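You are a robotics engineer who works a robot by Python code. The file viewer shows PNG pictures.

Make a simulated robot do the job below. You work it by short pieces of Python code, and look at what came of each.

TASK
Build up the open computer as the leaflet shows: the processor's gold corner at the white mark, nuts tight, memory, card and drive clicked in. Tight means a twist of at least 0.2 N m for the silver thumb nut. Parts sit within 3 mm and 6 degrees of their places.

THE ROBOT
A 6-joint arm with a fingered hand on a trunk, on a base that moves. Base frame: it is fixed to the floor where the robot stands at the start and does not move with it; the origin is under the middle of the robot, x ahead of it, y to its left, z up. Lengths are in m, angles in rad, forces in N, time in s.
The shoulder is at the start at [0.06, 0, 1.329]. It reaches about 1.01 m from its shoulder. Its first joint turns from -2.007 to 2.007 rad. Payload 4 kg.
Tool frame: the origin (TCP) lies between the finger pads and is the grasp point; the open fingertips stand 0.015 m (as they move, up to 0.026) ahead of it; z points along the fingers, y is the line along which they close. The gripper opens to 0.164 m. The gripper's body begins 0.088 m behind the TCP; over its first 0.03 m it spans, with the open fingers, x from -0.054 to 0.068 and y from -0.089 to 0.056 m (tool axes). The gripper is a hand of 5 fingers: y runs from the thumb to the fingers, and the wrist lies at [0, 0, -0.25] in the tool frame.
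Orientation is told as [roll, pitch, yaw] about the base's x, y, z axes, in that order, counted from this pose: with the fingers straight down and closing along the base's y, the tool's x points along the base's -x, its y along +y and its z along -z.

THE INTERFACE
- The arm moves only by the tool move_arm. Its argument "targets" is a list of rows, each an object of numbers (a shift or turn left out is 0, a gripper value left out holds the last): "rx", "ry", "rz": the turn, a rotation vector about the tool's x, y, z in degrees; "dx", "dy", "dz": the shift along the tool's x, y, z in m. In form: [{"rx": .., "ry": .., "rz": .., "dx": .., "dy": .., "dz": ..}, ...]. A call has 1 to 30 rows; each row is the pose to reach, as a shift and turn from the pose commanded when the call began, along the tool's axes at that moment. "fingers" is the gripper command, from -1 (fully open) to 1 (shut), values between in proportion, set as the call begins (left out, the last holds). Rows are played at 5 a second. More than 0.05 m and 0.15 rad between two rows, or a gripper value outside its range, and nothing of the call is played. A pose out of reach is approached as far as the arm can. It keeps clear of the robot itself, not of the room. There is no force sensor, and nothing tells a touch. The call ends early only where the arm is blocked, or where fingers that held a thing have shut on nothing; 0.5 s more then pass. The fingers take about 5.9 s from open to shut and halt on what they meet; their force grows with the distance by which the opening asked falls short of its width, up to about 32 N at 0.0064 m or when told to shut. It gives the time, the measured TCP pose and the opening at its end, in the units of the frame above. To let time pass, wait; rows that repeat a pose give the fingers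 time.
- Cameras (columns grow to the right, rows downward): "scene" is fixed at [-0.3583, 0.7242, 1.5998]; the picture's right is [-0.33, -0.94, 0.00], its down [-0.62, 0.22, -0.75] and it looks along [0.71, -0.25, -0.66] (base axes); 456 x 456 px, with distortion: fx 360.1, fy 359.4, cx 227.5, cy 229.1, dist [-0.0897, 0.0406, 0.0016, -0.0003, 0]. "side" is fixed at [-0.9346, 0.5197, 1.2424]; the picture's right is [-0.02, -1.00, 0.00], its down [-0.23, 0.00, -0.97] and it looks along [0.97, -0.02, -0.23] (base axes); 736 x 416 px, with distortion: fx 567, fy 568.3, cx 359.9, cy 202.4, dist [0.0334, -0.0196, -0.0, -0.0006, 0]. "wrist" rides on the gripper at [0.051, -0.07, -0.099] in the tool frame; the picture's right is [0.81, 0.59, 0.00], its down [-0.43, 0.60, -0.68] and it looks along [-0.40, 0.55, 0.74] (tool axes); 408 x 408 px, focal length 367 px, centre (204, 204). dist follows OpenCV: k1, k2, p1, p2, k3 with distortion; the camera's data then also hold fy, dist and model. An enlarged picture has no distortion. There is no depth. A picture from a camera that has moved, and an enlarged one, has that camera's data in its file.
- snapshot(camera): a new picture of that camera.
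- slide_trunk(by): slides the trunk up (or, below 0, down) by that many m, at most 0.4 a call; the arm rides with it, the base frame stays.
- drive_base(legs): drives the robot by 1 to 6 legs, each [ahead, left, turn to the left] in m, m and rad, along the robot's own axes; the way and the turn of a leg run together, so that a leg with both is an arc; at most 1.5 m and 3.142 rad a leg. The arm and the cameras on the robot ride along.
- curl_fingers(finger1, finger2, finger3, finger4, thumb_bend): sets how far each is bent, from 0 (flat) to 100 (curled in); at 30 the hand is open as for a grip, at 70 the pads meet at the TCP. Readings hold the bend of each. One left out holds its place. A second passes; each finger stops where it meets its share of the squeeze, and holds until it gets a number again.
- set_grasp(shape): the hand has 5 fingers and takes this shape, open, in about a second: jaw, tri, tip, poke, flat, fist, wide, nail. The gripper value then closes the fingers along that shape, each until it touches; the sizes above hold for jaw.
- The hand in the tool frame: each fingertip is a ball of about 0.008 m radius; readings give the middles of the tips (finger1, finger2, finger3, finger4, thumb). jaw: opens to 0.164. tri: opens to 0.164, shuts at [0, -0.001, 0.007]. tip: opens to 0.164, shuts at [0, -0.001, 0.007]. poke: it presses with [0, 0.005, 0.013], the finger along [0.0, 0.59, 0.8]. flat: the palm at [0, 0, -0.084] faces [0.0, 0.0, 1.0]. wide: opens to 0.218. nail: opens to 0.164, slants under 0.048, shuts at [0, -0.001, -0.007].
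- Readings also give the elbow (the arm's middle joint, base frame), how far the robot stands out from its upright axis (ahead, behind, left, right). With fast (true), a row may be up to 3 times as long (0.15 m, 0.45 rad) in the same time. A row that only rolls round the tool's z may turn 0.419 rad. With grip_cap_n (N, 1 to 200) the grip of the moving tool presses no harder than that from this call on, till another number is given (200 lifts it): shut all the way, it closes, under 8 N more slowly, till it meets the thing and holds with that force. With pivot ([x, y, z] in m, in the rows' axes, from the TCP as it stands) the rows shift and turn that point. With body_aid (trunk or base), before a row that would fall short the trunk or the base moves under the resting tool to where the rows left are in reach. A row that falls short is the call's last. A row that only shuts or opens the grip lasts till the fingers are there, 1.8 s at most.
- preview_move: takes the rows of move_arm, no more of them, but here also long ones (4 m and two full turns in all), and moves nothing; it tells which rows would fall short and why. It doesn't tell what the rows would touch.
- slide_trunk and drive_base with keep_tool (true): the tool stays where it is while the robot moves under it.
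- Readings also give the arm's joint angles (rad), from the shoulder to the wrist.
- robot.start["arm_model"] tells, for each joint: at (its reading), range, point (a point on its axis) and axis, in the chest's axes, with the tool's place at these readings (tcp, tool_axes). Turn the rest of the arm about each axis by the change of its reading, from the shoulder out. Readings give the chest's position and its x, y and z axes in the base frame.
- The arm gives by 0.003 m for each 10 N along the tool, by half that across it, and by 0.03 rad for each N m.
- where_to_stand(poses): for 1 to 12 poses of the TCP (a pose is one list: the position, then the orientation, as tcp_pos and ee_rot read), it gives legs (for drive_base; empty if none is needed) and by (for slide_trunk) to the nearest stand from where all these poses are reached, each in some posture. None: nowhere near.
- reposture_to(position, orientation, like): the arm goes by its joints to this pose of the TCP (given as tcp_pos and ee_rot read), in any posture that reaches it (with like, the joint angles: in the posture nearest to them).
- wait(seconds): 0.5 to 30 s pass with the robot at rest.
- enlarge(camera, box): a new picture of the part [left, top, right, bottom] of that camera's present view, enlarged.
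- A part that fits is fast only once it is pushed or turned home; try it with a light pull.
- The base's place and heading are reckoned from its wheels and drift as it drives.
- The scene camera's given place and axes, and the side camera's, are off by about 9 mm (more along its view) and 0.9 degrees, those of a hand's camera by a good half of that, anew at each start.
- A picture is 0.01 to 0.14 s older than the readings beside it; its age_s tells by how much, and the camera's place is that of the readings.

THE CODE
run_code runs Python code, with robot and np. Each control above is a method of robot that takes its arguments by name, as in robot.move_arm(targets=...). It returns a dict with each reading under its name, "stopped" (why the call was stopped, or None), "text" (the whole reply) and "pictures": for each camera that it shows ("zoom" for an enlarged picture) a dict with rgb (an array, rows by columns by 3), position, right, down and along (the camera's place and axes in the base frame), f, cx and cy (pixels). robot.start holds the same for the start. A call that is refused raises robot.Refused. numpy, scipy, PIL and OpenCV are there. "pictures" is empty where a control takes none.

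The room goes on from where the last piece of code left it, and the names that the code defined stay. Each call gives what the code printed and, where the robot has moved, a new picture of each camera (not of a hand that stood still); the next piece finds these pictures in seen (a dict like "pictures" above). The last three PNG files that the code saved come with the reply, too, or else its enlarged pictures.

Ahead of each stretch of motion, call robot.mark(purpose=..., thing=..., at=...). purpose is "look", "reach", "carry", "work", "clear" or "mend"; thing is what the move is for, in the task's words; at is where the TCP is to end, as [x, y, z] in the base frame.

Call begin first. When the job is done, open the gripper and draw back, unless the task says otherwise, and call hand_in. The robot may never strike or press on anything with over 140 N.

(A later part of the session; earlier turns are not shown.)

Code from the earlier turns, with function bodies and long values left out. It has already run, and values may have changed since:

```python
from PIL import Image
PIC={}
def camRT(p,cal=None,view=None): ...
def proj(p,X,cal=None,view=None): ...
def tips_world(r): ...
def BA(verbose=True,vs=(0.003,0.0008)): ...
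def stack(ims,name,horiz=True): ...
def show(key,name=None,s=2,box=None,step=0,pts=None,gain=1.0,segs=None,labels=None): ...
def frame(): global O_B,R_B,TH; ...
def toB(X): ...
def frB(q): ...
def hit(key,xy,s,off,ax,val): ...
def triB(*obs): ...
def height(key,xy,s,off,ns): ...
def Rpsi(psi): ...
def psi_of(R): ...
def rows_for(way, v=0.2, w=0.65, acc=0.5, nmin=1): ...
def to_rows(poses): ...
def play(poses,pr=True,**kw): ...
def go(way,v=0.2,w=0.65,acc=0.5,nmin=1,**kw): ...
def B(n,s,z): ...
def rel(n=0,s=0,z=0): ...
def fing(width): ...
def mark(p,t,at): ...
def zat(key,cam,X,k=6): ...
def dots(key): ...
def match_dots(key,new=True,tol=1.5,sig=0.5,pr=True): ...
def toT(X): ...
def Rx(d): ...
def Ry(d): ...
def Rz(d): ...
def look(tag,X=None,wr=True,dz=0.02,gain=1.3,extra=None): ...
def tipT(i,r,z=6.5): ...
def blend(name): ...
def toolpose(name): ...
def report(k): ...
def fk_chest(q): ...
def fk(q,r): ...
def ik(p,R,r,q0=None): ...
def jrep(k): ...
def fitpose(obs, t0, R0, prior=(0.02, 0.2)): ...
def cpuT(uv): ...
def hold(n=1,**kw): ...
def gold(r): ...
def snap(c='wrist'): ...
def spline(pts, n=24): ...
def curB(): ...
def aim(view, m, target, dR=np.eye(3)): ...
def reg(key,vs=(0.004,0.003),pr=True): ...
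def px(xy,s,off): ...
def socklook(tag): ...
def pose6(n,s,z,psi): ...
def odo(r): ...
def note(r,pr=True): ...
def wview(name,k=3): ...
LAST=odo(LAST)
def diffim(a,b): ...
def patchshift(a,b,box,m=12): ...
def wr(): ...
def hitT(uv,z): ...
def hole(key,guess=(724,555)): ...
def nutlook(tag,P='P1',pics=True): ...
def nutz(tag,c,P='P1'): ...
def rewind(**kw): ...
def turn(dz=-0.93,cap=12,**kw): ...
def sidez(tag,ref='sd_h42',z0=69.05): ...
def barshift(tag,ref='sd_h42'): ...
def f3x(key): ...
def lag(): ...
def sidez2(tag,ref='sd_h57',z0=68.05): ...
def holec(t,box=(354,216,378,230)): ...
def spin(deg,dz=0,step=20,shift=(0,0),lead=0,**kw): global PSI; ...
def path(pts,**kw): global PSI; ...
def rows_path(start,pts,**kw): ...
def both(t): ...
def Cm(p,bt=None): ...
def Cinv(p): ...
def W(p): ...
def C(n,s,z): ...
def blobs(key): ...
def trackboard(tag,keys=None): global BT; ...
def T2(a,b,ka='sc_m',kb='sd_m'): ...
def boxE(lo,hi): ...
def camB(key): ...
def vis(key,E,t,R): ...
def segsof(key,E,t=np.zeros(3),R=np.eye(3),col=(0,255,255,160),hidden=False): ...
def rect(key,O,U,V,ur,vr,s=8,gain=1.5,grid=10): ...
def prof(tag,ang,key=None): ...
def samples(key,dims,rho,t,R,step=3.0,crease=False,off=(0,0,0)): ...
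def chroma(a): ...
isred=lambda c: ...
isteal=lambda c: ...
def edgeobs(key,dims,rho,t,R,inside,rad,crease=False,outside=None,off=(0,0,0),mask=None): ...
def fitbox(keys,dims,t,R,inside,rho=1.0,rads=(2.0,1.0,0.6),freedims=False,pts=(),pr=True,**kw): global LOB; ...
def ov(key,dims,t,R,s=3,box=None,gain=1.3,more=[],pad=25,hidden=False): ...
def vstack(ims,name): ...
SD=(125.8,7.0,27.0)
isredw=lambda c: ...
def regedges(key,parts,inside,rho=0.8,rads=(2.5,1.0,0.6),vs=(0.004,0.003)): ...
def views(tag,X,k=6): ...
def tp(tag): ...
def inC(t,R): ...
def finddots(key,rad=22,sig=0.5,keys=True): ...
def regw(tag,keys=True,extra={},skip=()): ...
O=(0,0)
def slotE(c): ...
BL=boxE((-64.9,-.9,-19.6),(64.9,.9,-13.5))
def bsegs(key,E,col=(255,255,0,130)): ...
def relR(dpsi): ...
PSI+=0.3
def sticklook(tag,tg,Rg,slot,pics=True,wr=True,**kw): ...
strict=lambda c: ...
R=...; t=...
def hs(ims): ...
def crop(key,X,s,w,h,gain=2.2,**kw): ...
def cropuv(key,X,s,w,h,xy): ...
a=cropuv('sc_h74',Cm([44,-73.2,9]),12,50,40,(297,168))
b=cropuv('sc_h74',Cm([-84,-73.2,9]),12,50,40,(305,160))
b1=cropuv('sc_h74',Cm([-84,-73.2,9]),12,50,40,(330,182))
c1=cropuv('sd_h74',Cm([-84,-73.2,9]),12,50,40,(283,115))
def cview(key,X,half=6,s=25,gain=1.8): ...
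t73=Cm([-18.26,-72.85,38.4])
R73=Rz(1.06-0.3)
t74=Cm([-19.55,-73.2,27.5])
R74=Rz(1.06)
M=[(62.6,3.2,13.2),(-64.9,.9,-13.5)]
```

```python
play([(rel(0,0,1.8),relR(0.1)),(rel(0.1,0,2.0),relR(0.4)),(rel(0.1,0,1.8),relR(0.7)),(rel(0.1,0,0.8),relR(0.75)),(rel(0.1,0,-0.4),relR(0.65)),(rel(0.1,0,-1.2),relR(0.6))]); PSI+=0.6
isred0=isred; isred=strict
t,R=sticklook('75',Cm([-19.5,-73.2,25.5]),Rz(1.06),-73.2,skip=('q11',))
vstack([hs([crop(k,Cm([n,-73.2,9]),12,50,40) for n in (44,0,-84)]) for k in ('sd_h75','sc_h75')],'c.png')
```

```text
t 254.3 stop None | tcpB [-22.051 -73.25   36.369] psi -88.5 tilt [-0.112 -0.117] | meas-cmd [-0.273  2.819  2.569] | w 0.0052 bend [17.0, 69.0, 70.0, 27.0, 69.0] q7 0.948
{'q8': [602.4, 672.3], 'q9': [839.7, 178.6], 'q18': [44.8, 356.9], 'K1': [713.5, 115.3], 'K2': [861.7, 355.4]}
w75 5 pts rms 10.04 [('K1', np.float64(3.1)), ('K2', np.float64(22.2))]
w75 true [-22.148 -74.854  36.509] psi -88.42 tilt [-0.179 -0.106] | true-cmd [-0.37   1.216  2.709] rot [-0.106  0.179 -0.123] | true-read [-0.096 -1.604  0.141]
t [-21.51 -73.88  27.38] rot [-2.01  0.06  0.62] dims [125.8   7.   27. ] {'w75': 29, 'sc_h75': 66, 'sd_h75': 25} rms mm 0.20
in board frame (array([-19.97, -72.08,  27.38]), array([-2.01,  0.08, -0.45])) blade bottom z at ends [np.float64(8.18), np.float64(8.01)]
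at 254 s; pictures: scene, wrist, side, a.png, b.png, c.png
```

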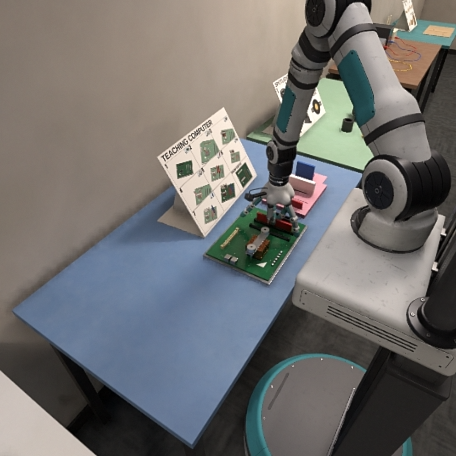

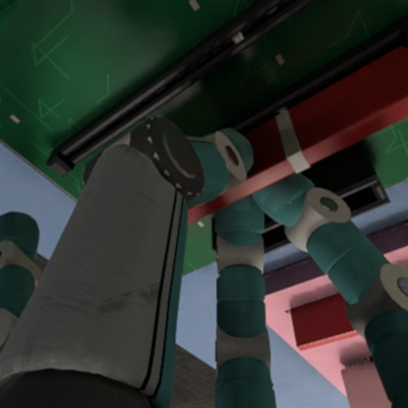

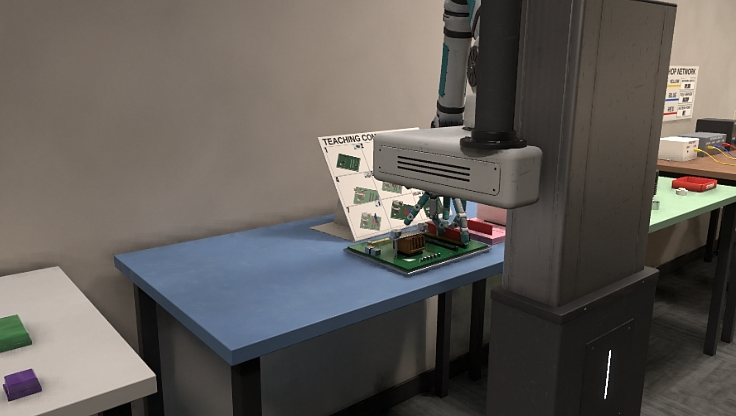

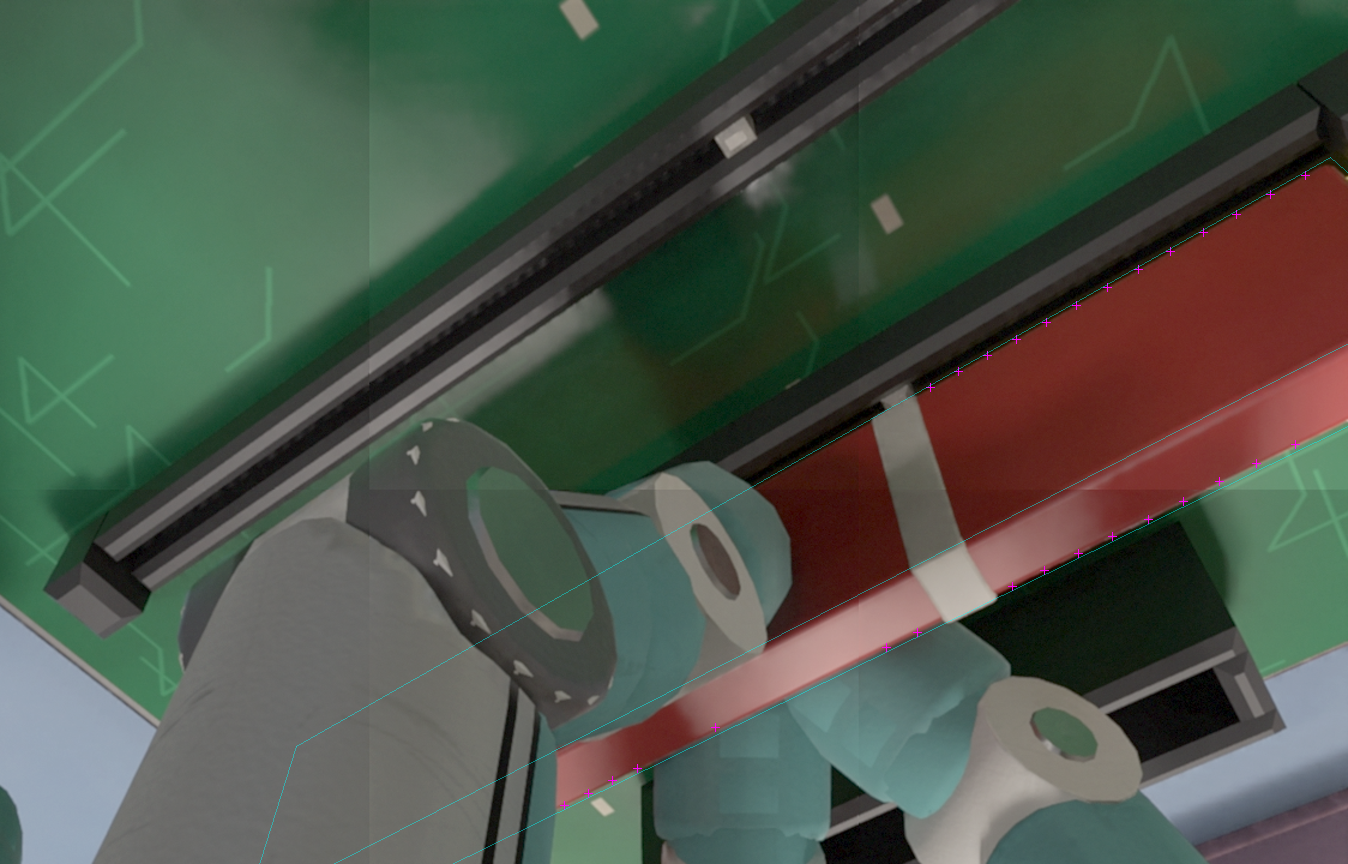

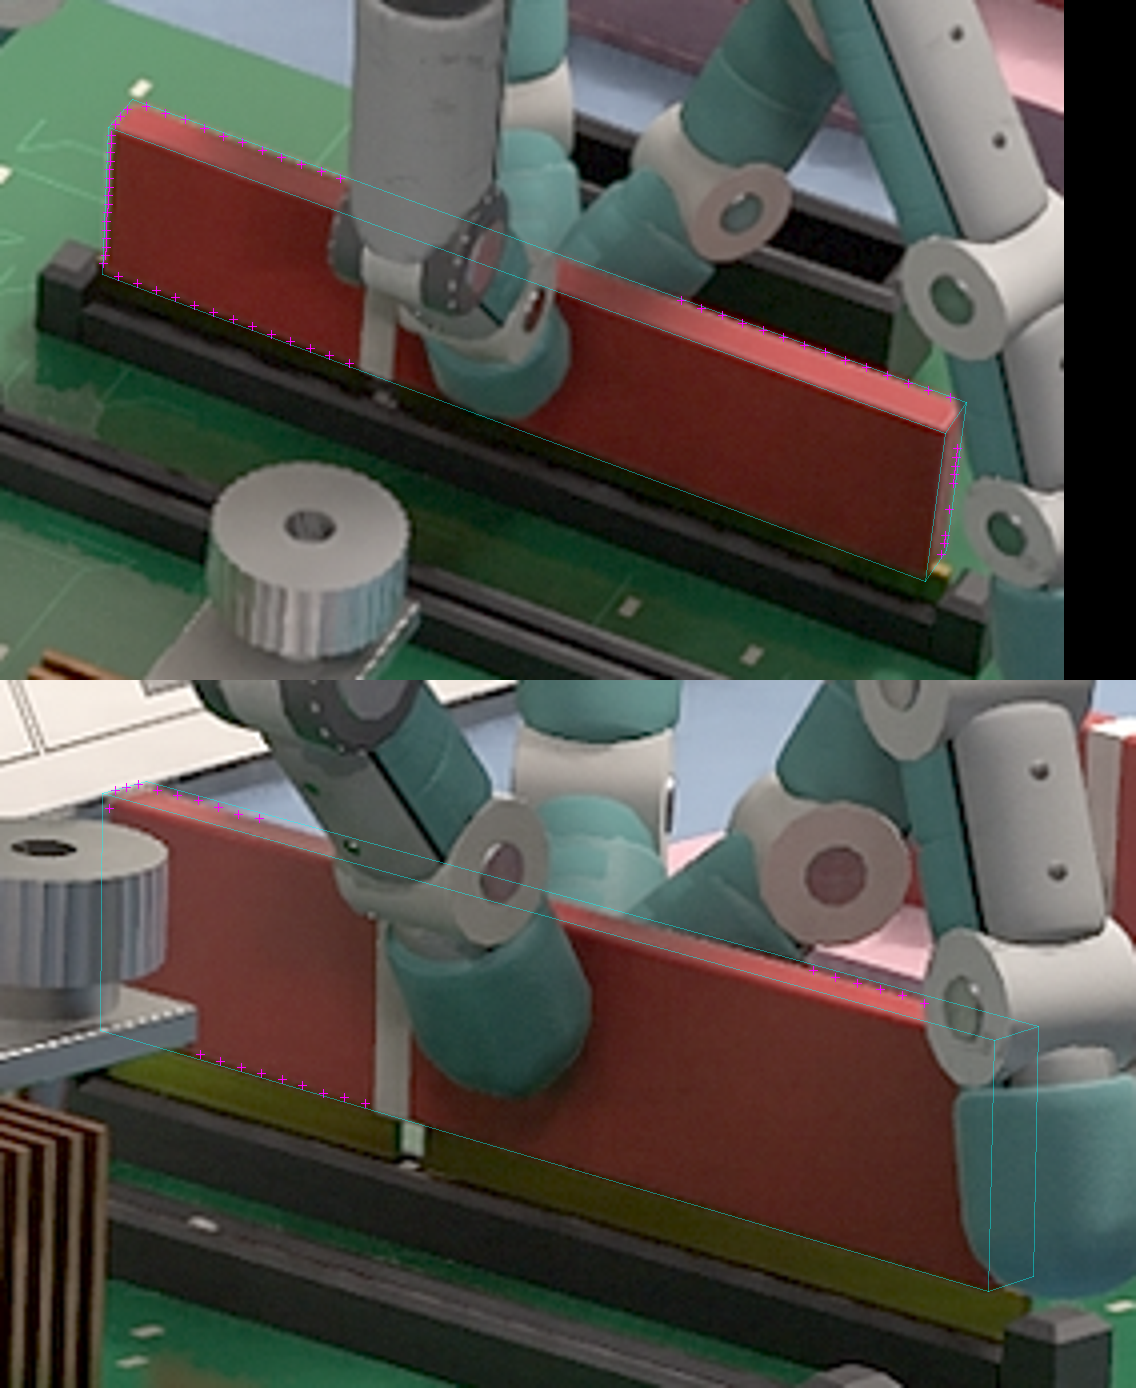

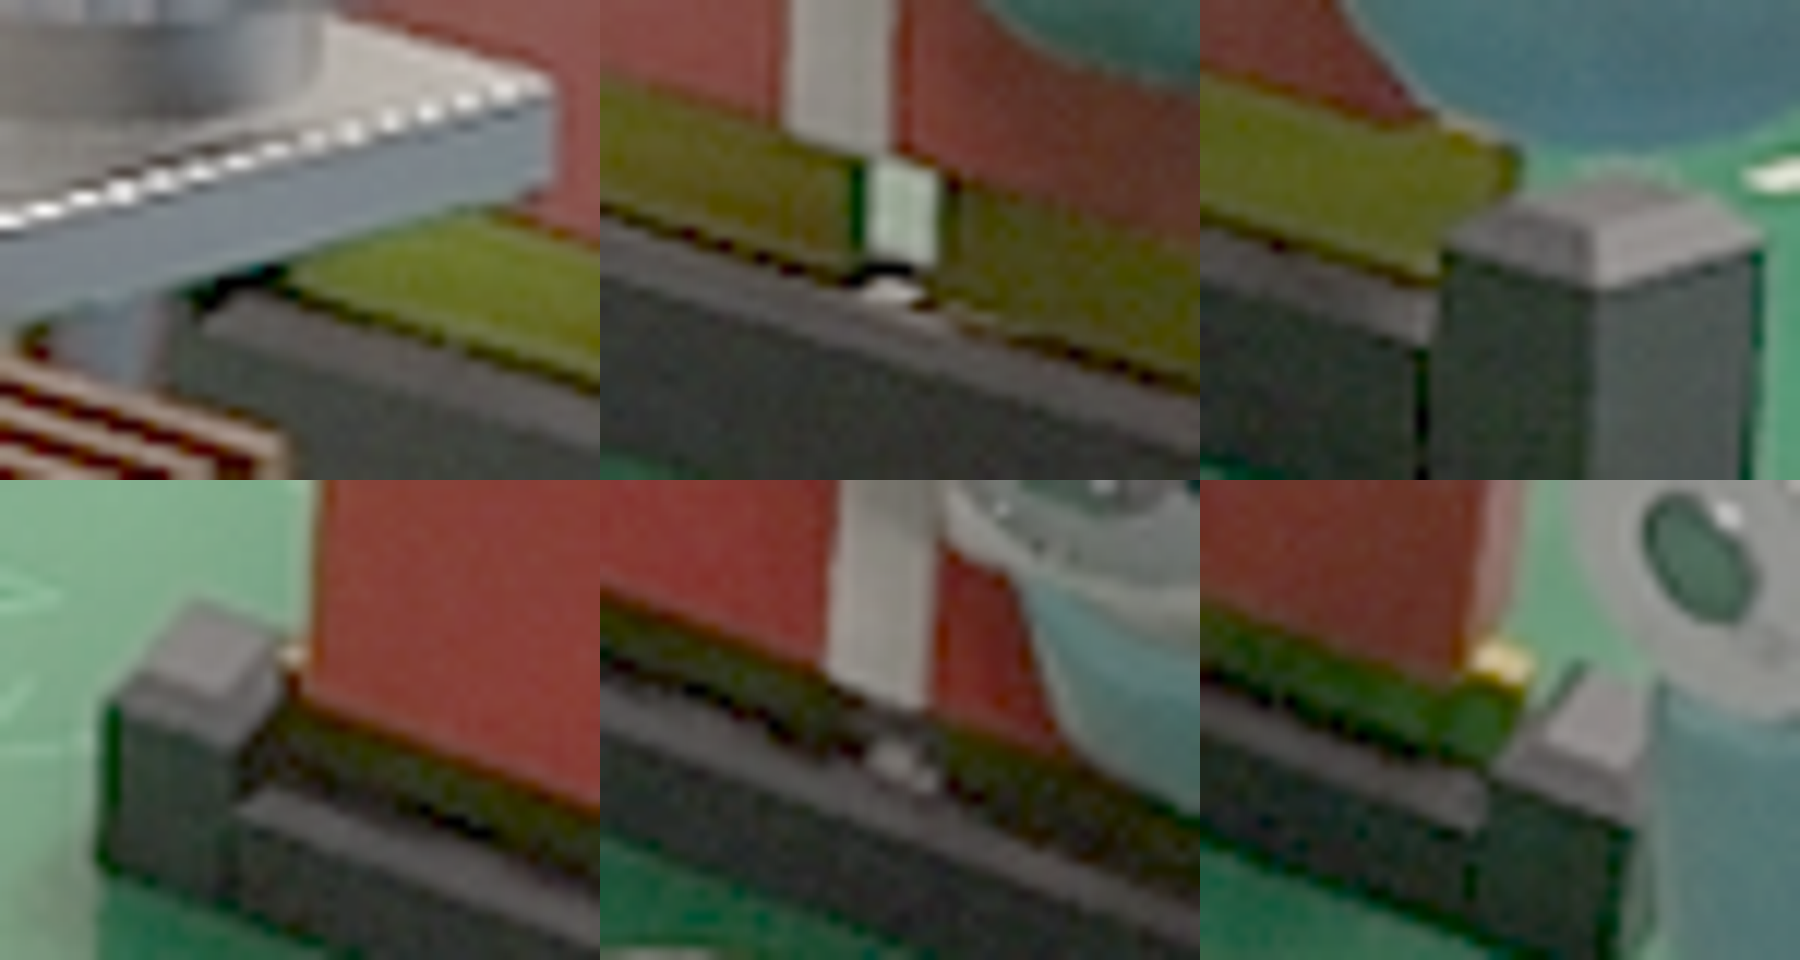

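```python
isred=lambda c:(c[0]>1.6*c[1])&(c[0]>1.55*c[2])&(c[0]>42)
regw('75',skip=('q11','K2','K1')); regw('74',skip=('q11','K2','K1'),extra={'q8':(100+603/1.2,802/1.2)})
for tag,z in (('74',27.6),('75',26.6)):
    t,R=fitbox(['w'+tag,'sc_h'+tag,'sd_h'+tag],SD,Cm([-19.5,-73.1,z]),Rz(1.06),isred,rho=0.8,rads=(1.0,0.7,0.5),outside=lambda c:not isred(c) and not isteal(c))
    print(inC(t,R),[Cinv(t+R@[x,0,-19.1]).round(2) for x in (-65,65)])
t75=Cm([-19.55,-73.2,26.5])
vstack([hs([cview(k+tag,tt+RR@m,half=7,s=30)[0] for m in M for k in ('sc_h','sd_h')]) for tag,tt,RR in (('73',t73,R73),('74',t74,R74),('75',t75,R74))],'a.png')
stack([show('w75',None,6,[780,260,920,400],gain=2.2),show('w75',None,6,[1084,30,1224,170],gain=2.2)],'b.png')
```

```text
{'q8': [602.4, 672.3], 'q9': [839.7, 178.6], 'q18': [44.8, 356.9]}
w75 3 pts rms 0.29 []
w75 true [-22.028 -74.758  36.8  ] psi -88.41 tilt [-0.124 -0.136] | true-cmd [-0.251  1.311  3.   ] rot [-0.136  0.124 -0.115] | true-read [ 0.023 -1.508  0.431]
{'q9': [833.5, 172.2], 'q18': [45.9, 355.3], 'q8': [602.5, 668.3]}
w74 3 pts rms 0.25 []
w74 true [-21.825 -75.308  37.819] psi -88.82 tilt [-0.11  0.03] | true-cmd [0.053 0.761 2.819] rot [0.03  0.11  0.076] | true-read [-0.396  0.364  0.75 ]
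t [-21.27 -74.23  28.4 ] rot [-0.44  1.03  0.07] dims [125.8   7.   27. ] {'w74': 32, 'sc_h74': 79, 'sd_h74': 41} rms mm 0.17
(array([-19.74, -72.44,  28.4 ]), array([-0.43,  1.03, -0.99])) [array([-85.06, -71.45,  10.47]), array([ 44.9 , -73.71,   8.14])]
t [-21.37 -74.08  27.24] rot [-1.83  0.1   0.57] dims [125.8   7.   27. ] {'w75': 31, 'sc_h75': 70, 'sd_h75': 30} rms mm 0.18
(array([-19.84, -72.28,  27.24]), array([-1.83,  0.12, -0.5 ])) [array([-84.88, -72.32,   8.27]), array([ 45.12, -73.45,   8.03])]
at 254 s; pictures: a.png, b.png
```

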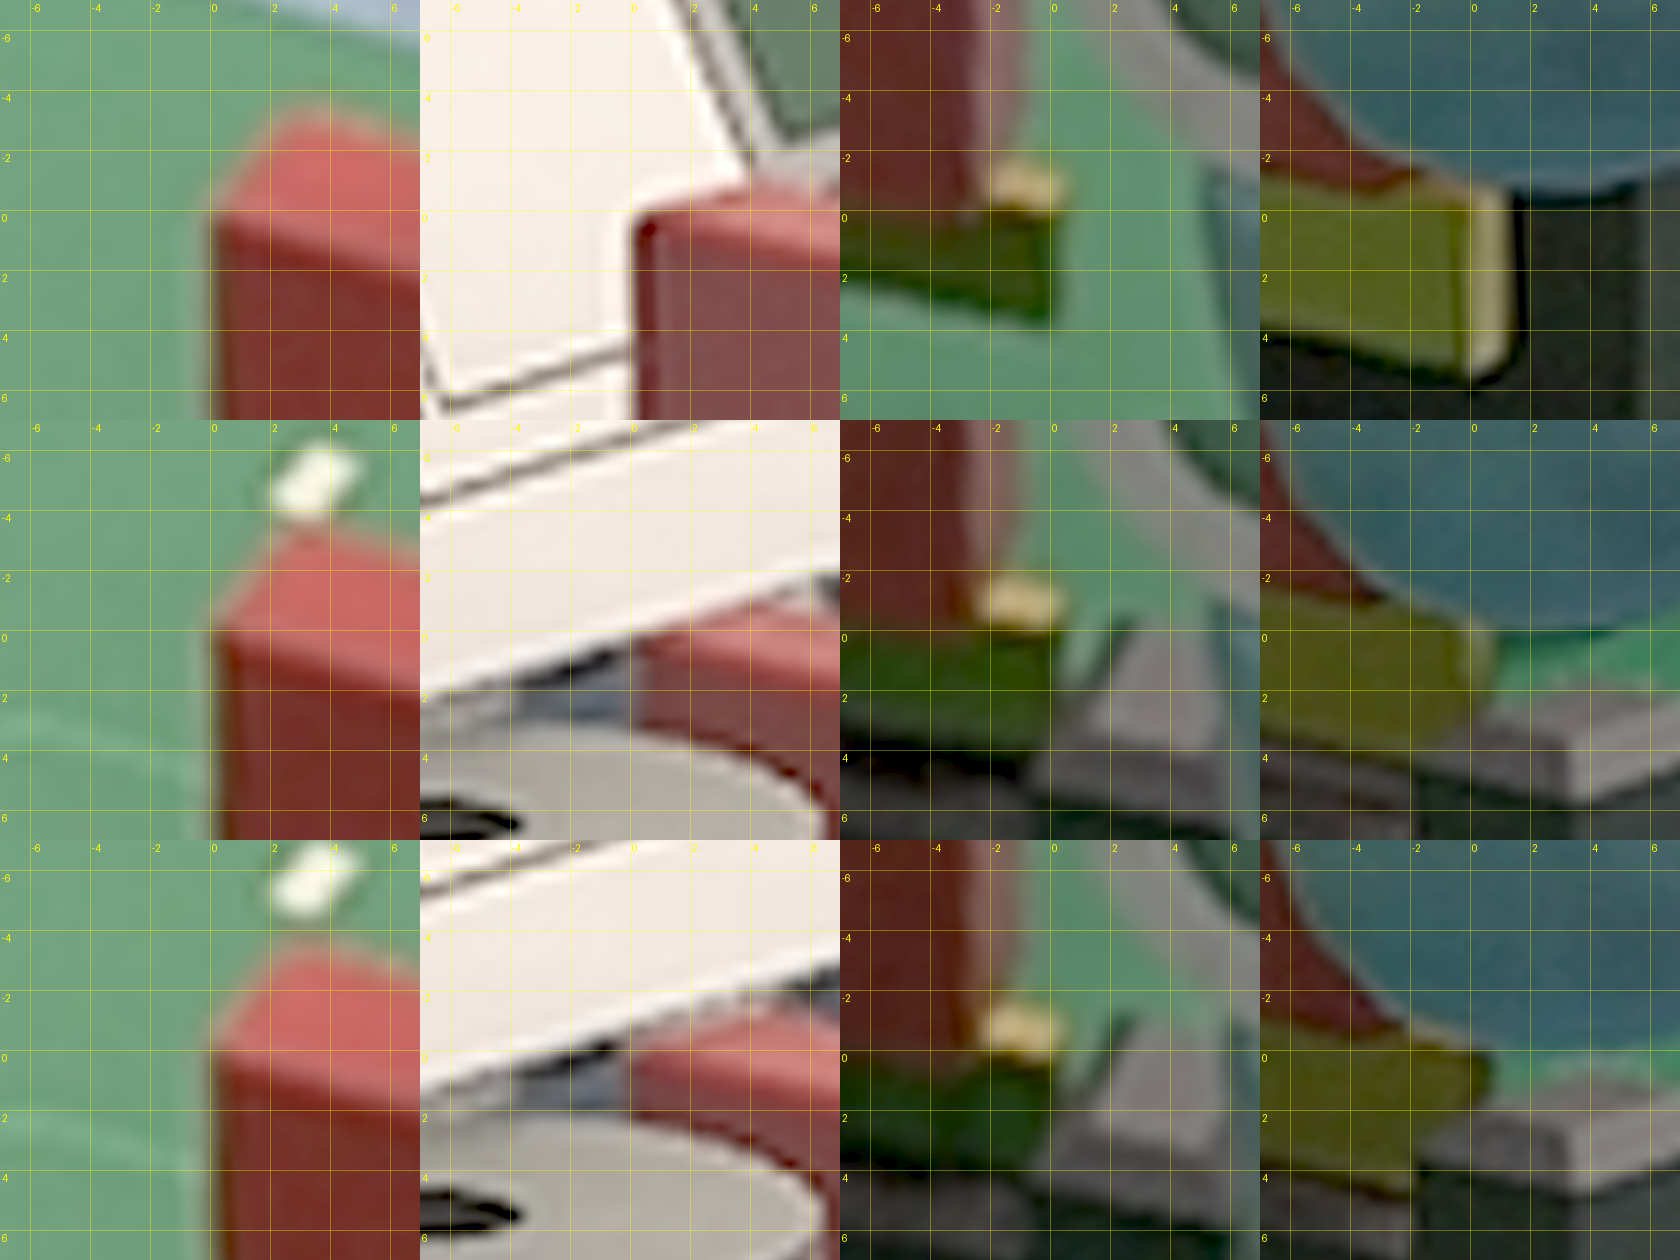

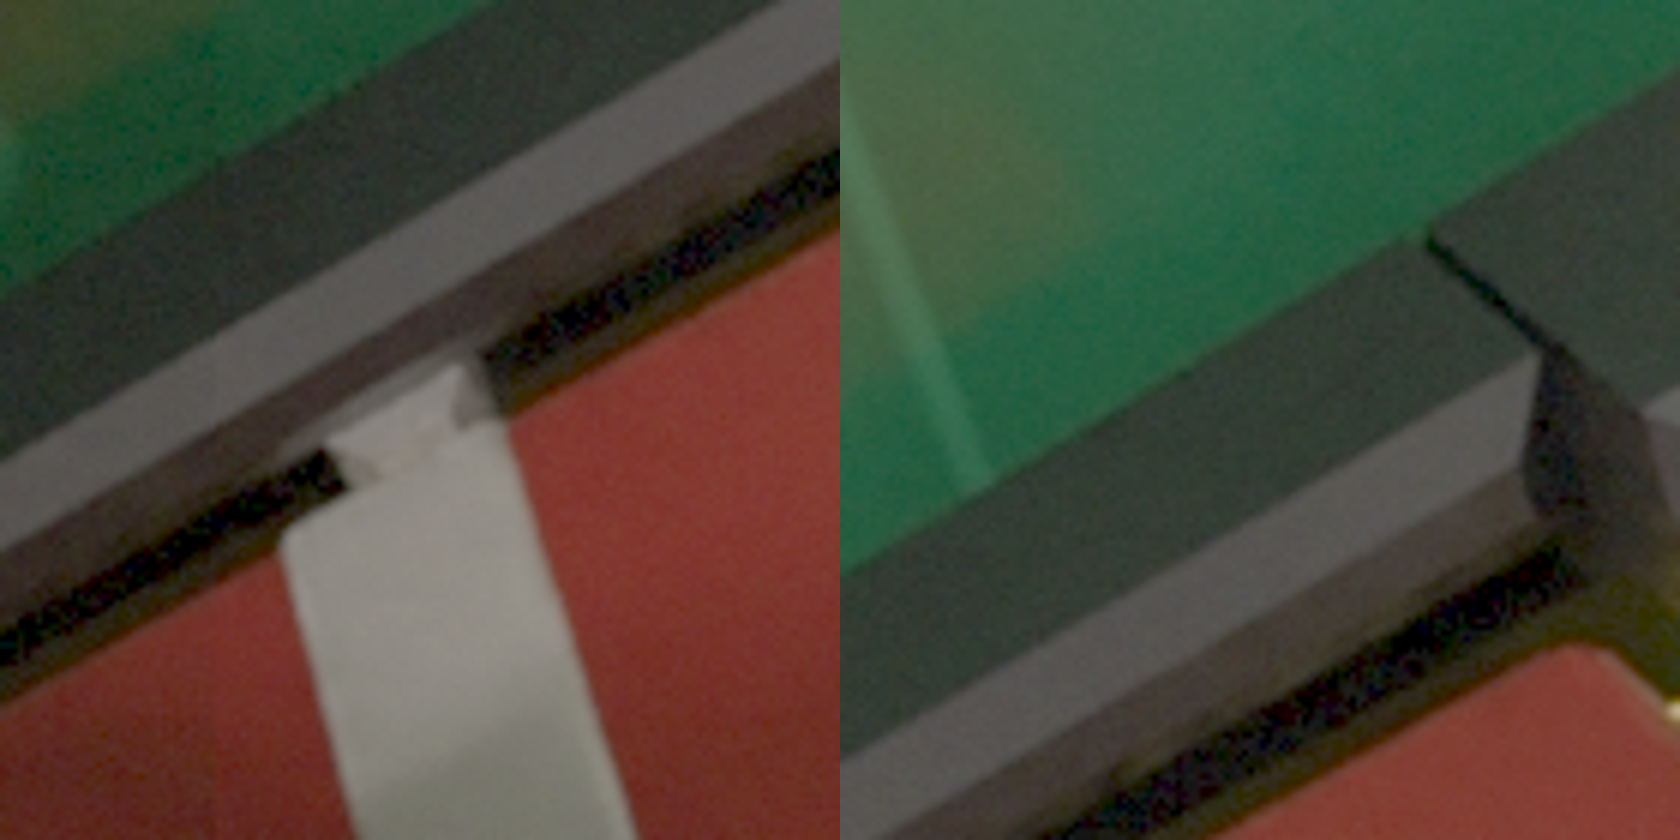

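```python
mark('work','memory',W(Cm([-19.5,-73.2,30])))
go([(rel(0.1,-0.9,-1),None),(rel(0.1,-1.0,-5),None)],v=0.008,acc=0.2)
print(LAST['fingertips'])
t,R=sticklook('76',Cm([-19.5,-73.2,24]),Rz(1.06),-73.2,skip=('q11','K1','K2'))
vstack([hs([crop(k,Cm([n,-73.2,9]),12,50,40) for n in (44,0,-84)]) for k in ('sd_h76','sc_h76')],'c.png')
```

```text
t 255.5 stop None | tcpB [-20.43  -75.704  34.369] psi -88.4 tilt [-0.113 -0.06 ] | meas-cmd [1.248 1.365 5.569] | w 0.0057 bend [17.0, 70.0, 70.0, 27.0, 69.0] q7 0.939
[[0.1, -0.0317, -0.0001], [0.0056, 0.0079, 0.0059], [-0.006, 0.0084, 0.0062], [-0.0893, -0.0288, 0.0048], [0.0005, -0.0077, 0.0048]]
{'q8': [600.0, 678.5], 'q9': [840.6, 179.9], 'q18': [34.7, 359.4]}
w76 3 pts rms 0.30 []
w76 true [-22.142 -75.56   34.684] psi -88.35 tilt [-0.129 -0.05 ] | true-cmd [-0.464  1.509  5.884] rot [-0.05   0.129 -0.053] | true-read [-1.712  0.144  0.315]
t [-21.51 -74.63  25.63] rot [-0.65 -0.27  0.54] dims [125.8   7.   27. ] {'w76': 31, 'sc_h76': 71, 'sd_h76': 37} rms mm 0.16
in board frame (array([-19.99, -72.83,  25.63]), array([-0.65, -0.26, -0.53])) blade bottom z at ends [np.float64(6.03), np.float64(6.63)]
at 255 s; pictures: scene, wrist, side, a.png, b.png, c.png
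```

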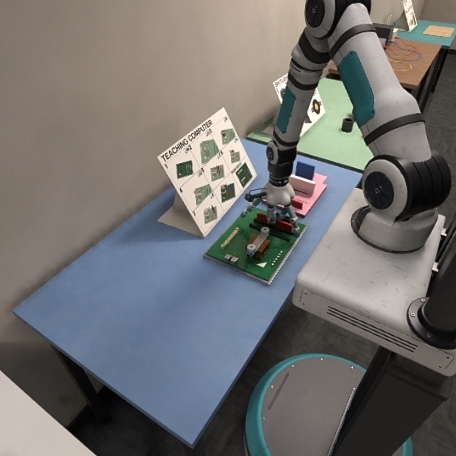

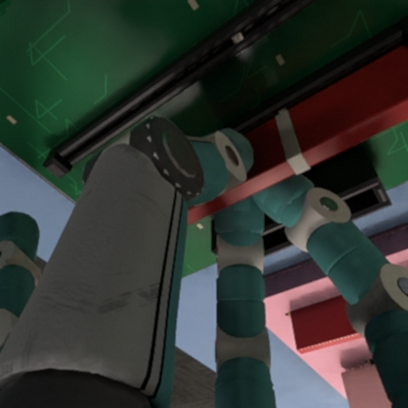

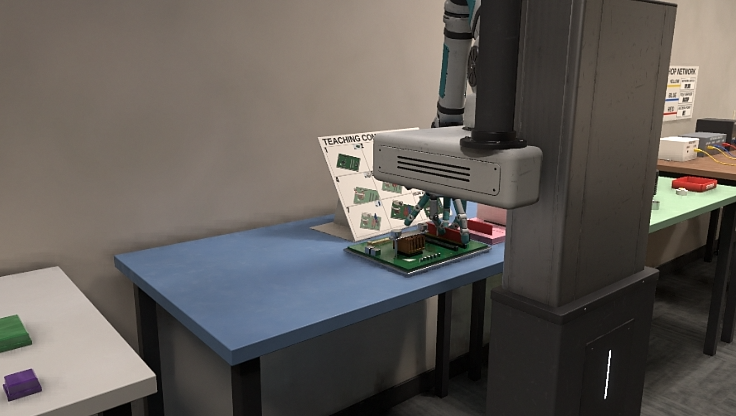

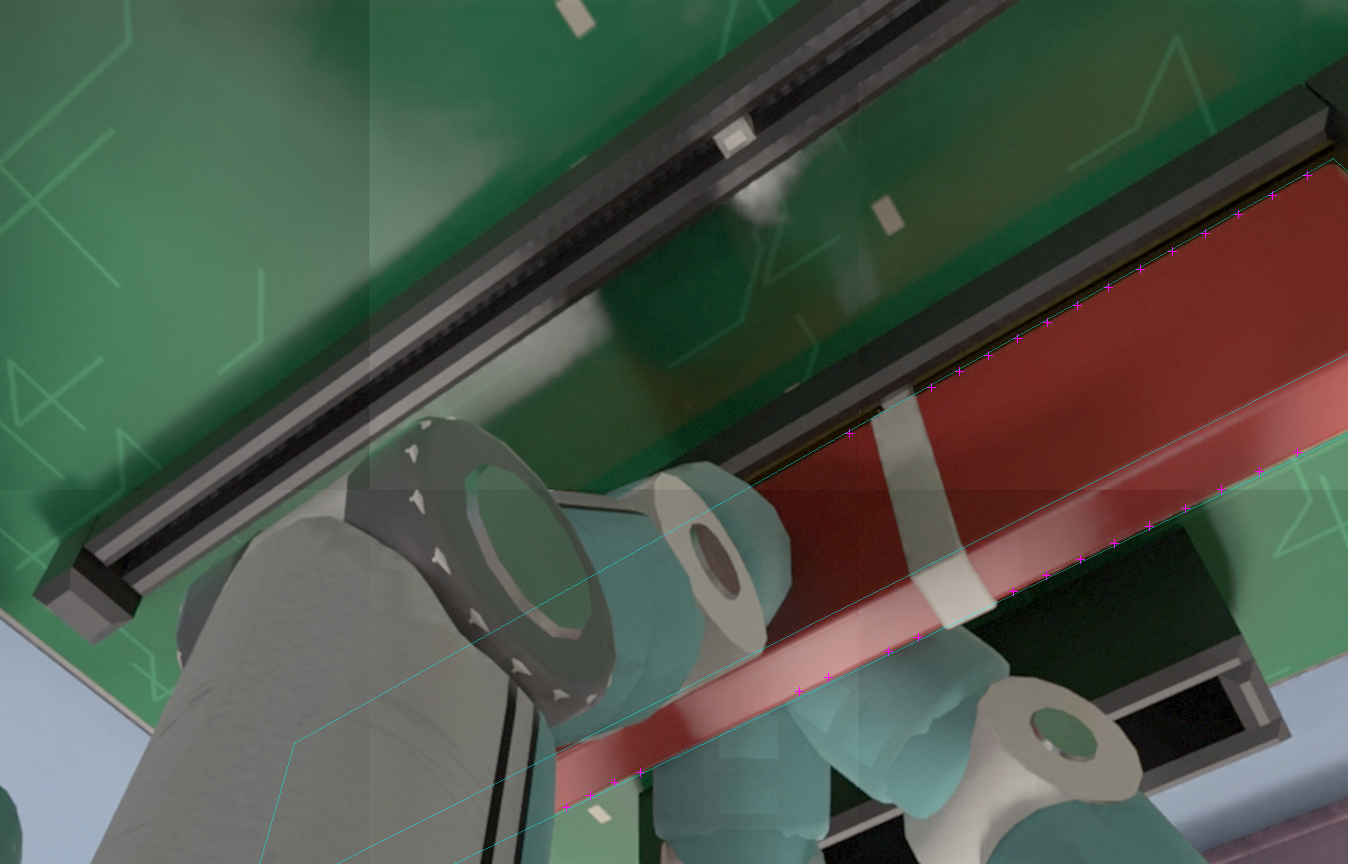

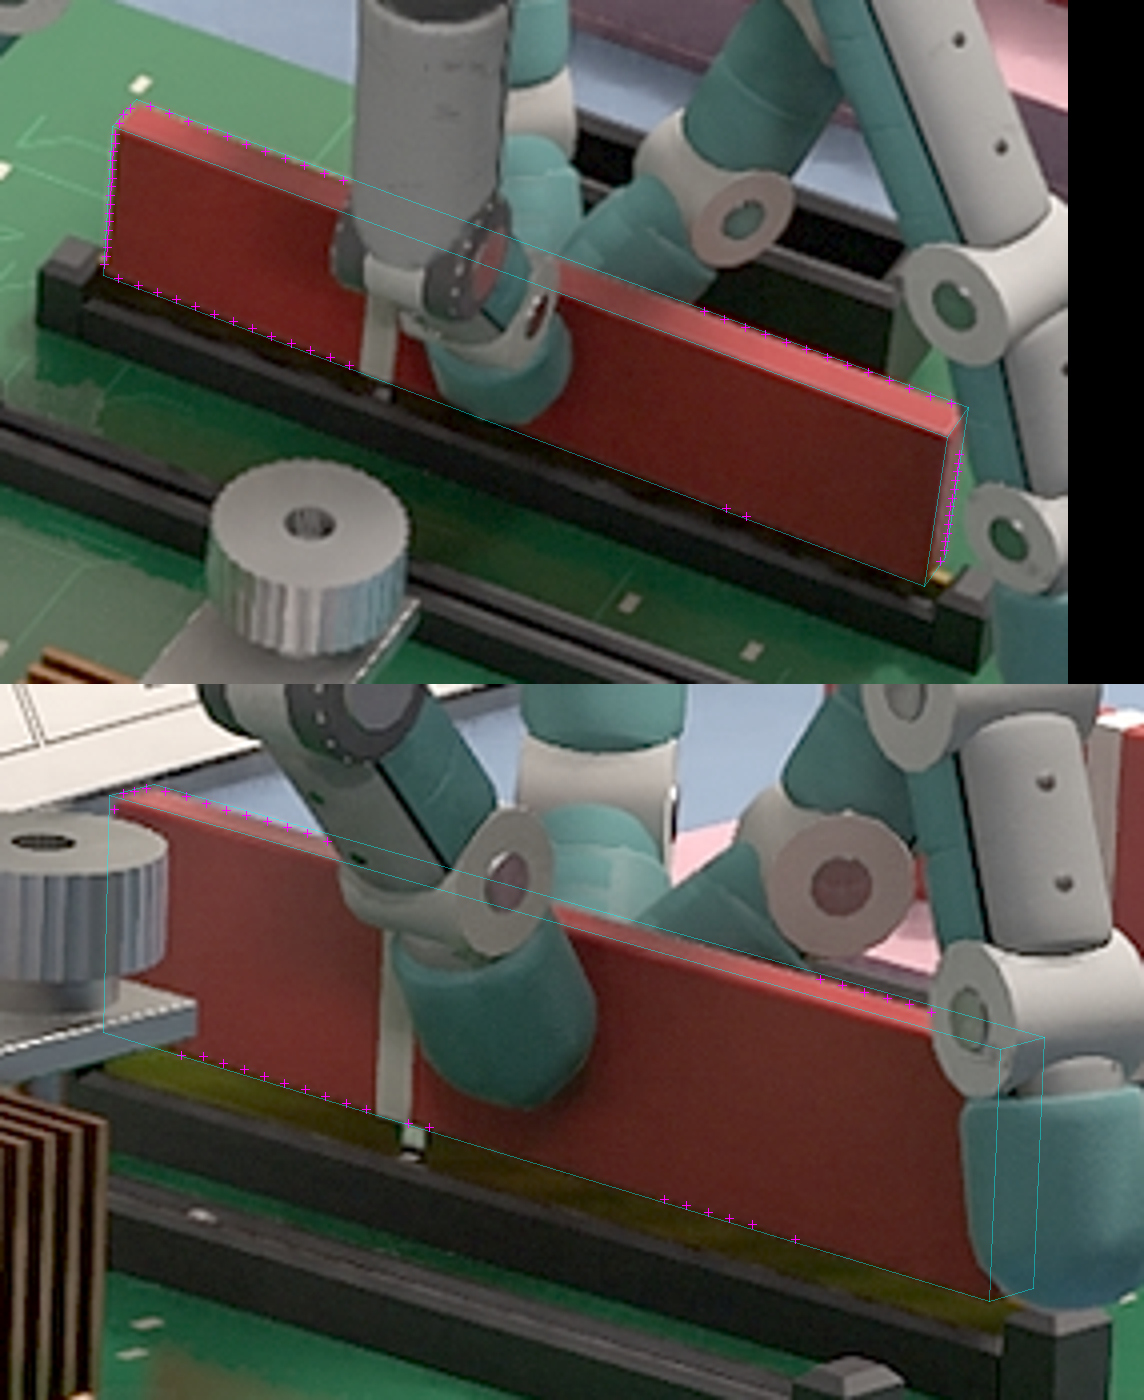

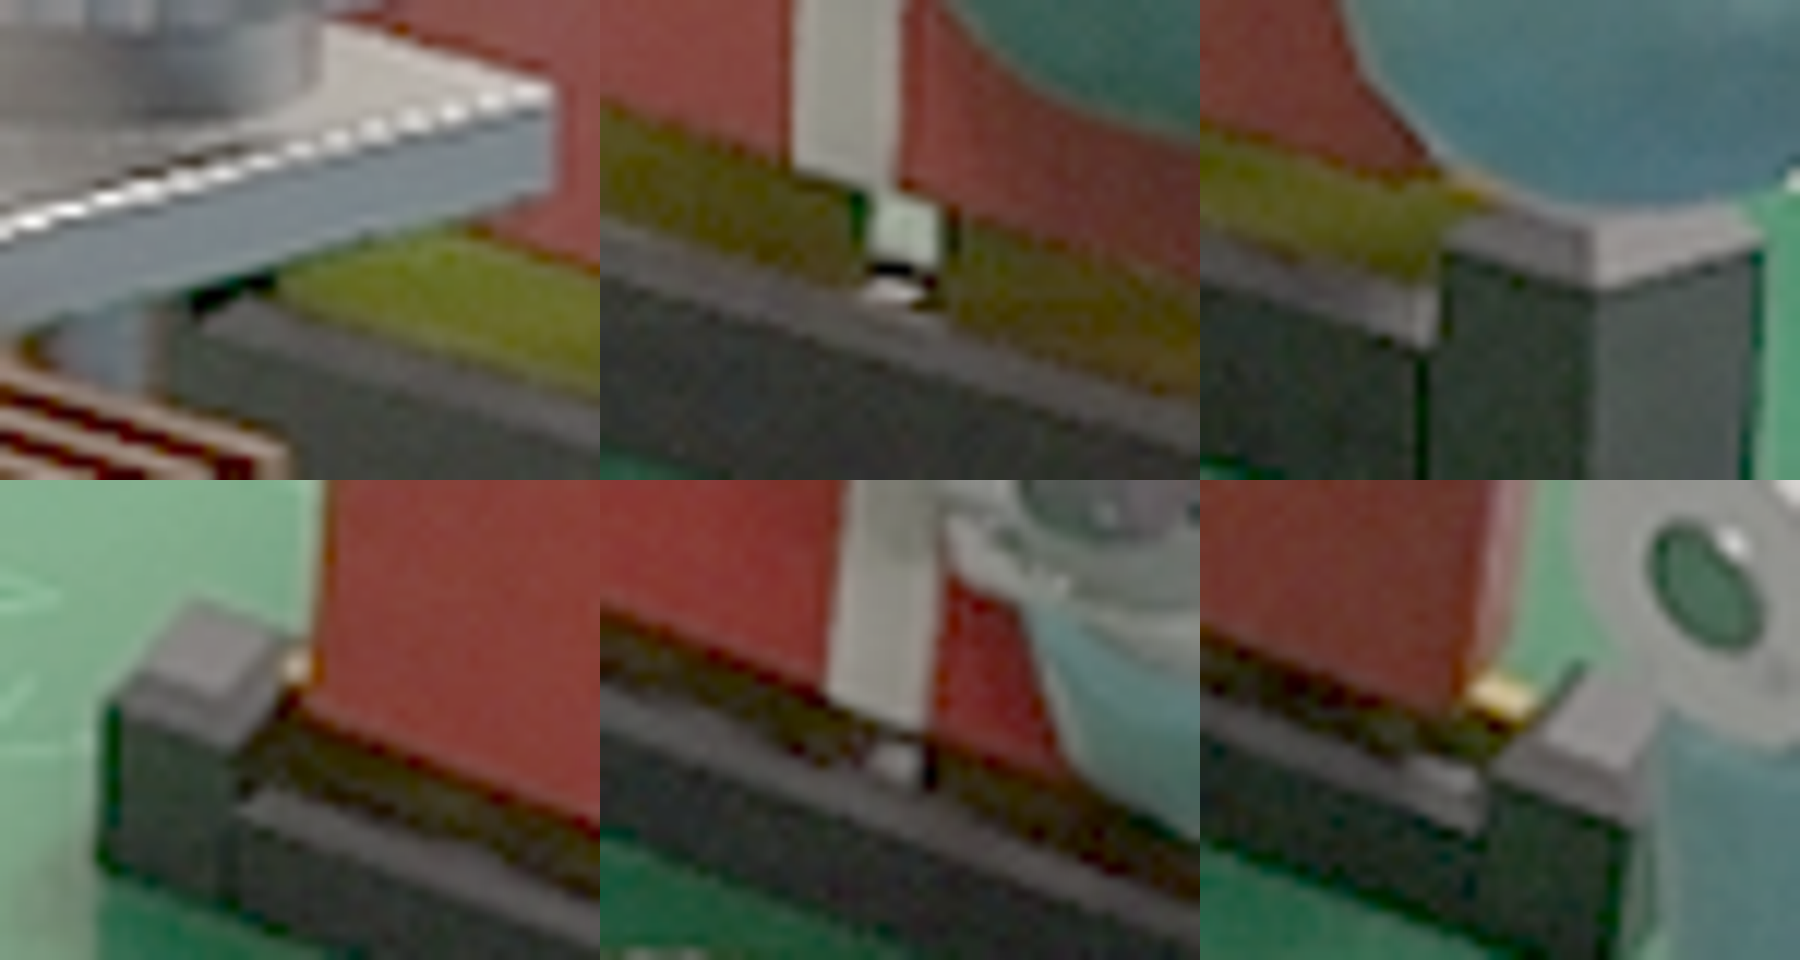

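```python
go([(rel(0.2,-0.6,-7),relR(-0.3))],v=0.009,acc=0.2,fingers=1,grip_cap_n=32); PSI-=0.3
print(LAST['fingertips'])
t,R=sticklook('77',Cm([-19.5,-73.2,23]),Rz(1.06),-73.2,skip=('q11','K1','K2'))
vstack([hs([crop(k,Cm([n,-73.2,9]),12,50,40) for n in (44,0,-84)]) for k in ('sd_h77','sc_h77')],'c.png')
```

```text
t 256.8 stop None | tcpB [-21.836 -75.858  30.769] psi -88.8 tilt [0. 0.] | meas-cmd [-0.358  1.811  8.969] | w 0.006 bend [17.0, 70.0, 70.0, 27.0, 69.0] q7 0.935
[[0.1, -0.0317, -0.0001], [0.0056, 0.0079, 0.0059], [-0.0049, 0.0083, 0.005], [-0.0893, -0.0288, 0.0048], [0.0002, -0.0084, 0.0053]]
{'q8': [599.7, 697.2], 'q9': [841.9, 191.7], 'q30': [572.3, 21.4]}
w77 3 pts rms 0.40 []
w77 true [-22.046 -76.106  30.004] psi -88.73 tilt [-0.072 -0.046] | true-cmd [-0.568  1.563  8.204] rot [-0.046  0.072 -0.134] | true-read [-0.21  -0.248 -0.765]
t [-21.37 -75.16  21.85] rot [1.07 0.17 0.79] dims [125.8   7.   27. ] {'w77': 33, 'sc_h77': 65, 'sd_h77': 28} rms mm 0.17
in board frame (array([-19.86, -73.36,  21.85]), array([ 1.07,  0.16, -0.28])) blade bottom z at ends [np.float64(2.74), np.float64(2.38)]
at 257 s; pictures: scene, wrist, side, a.png, b.png, c.png
```

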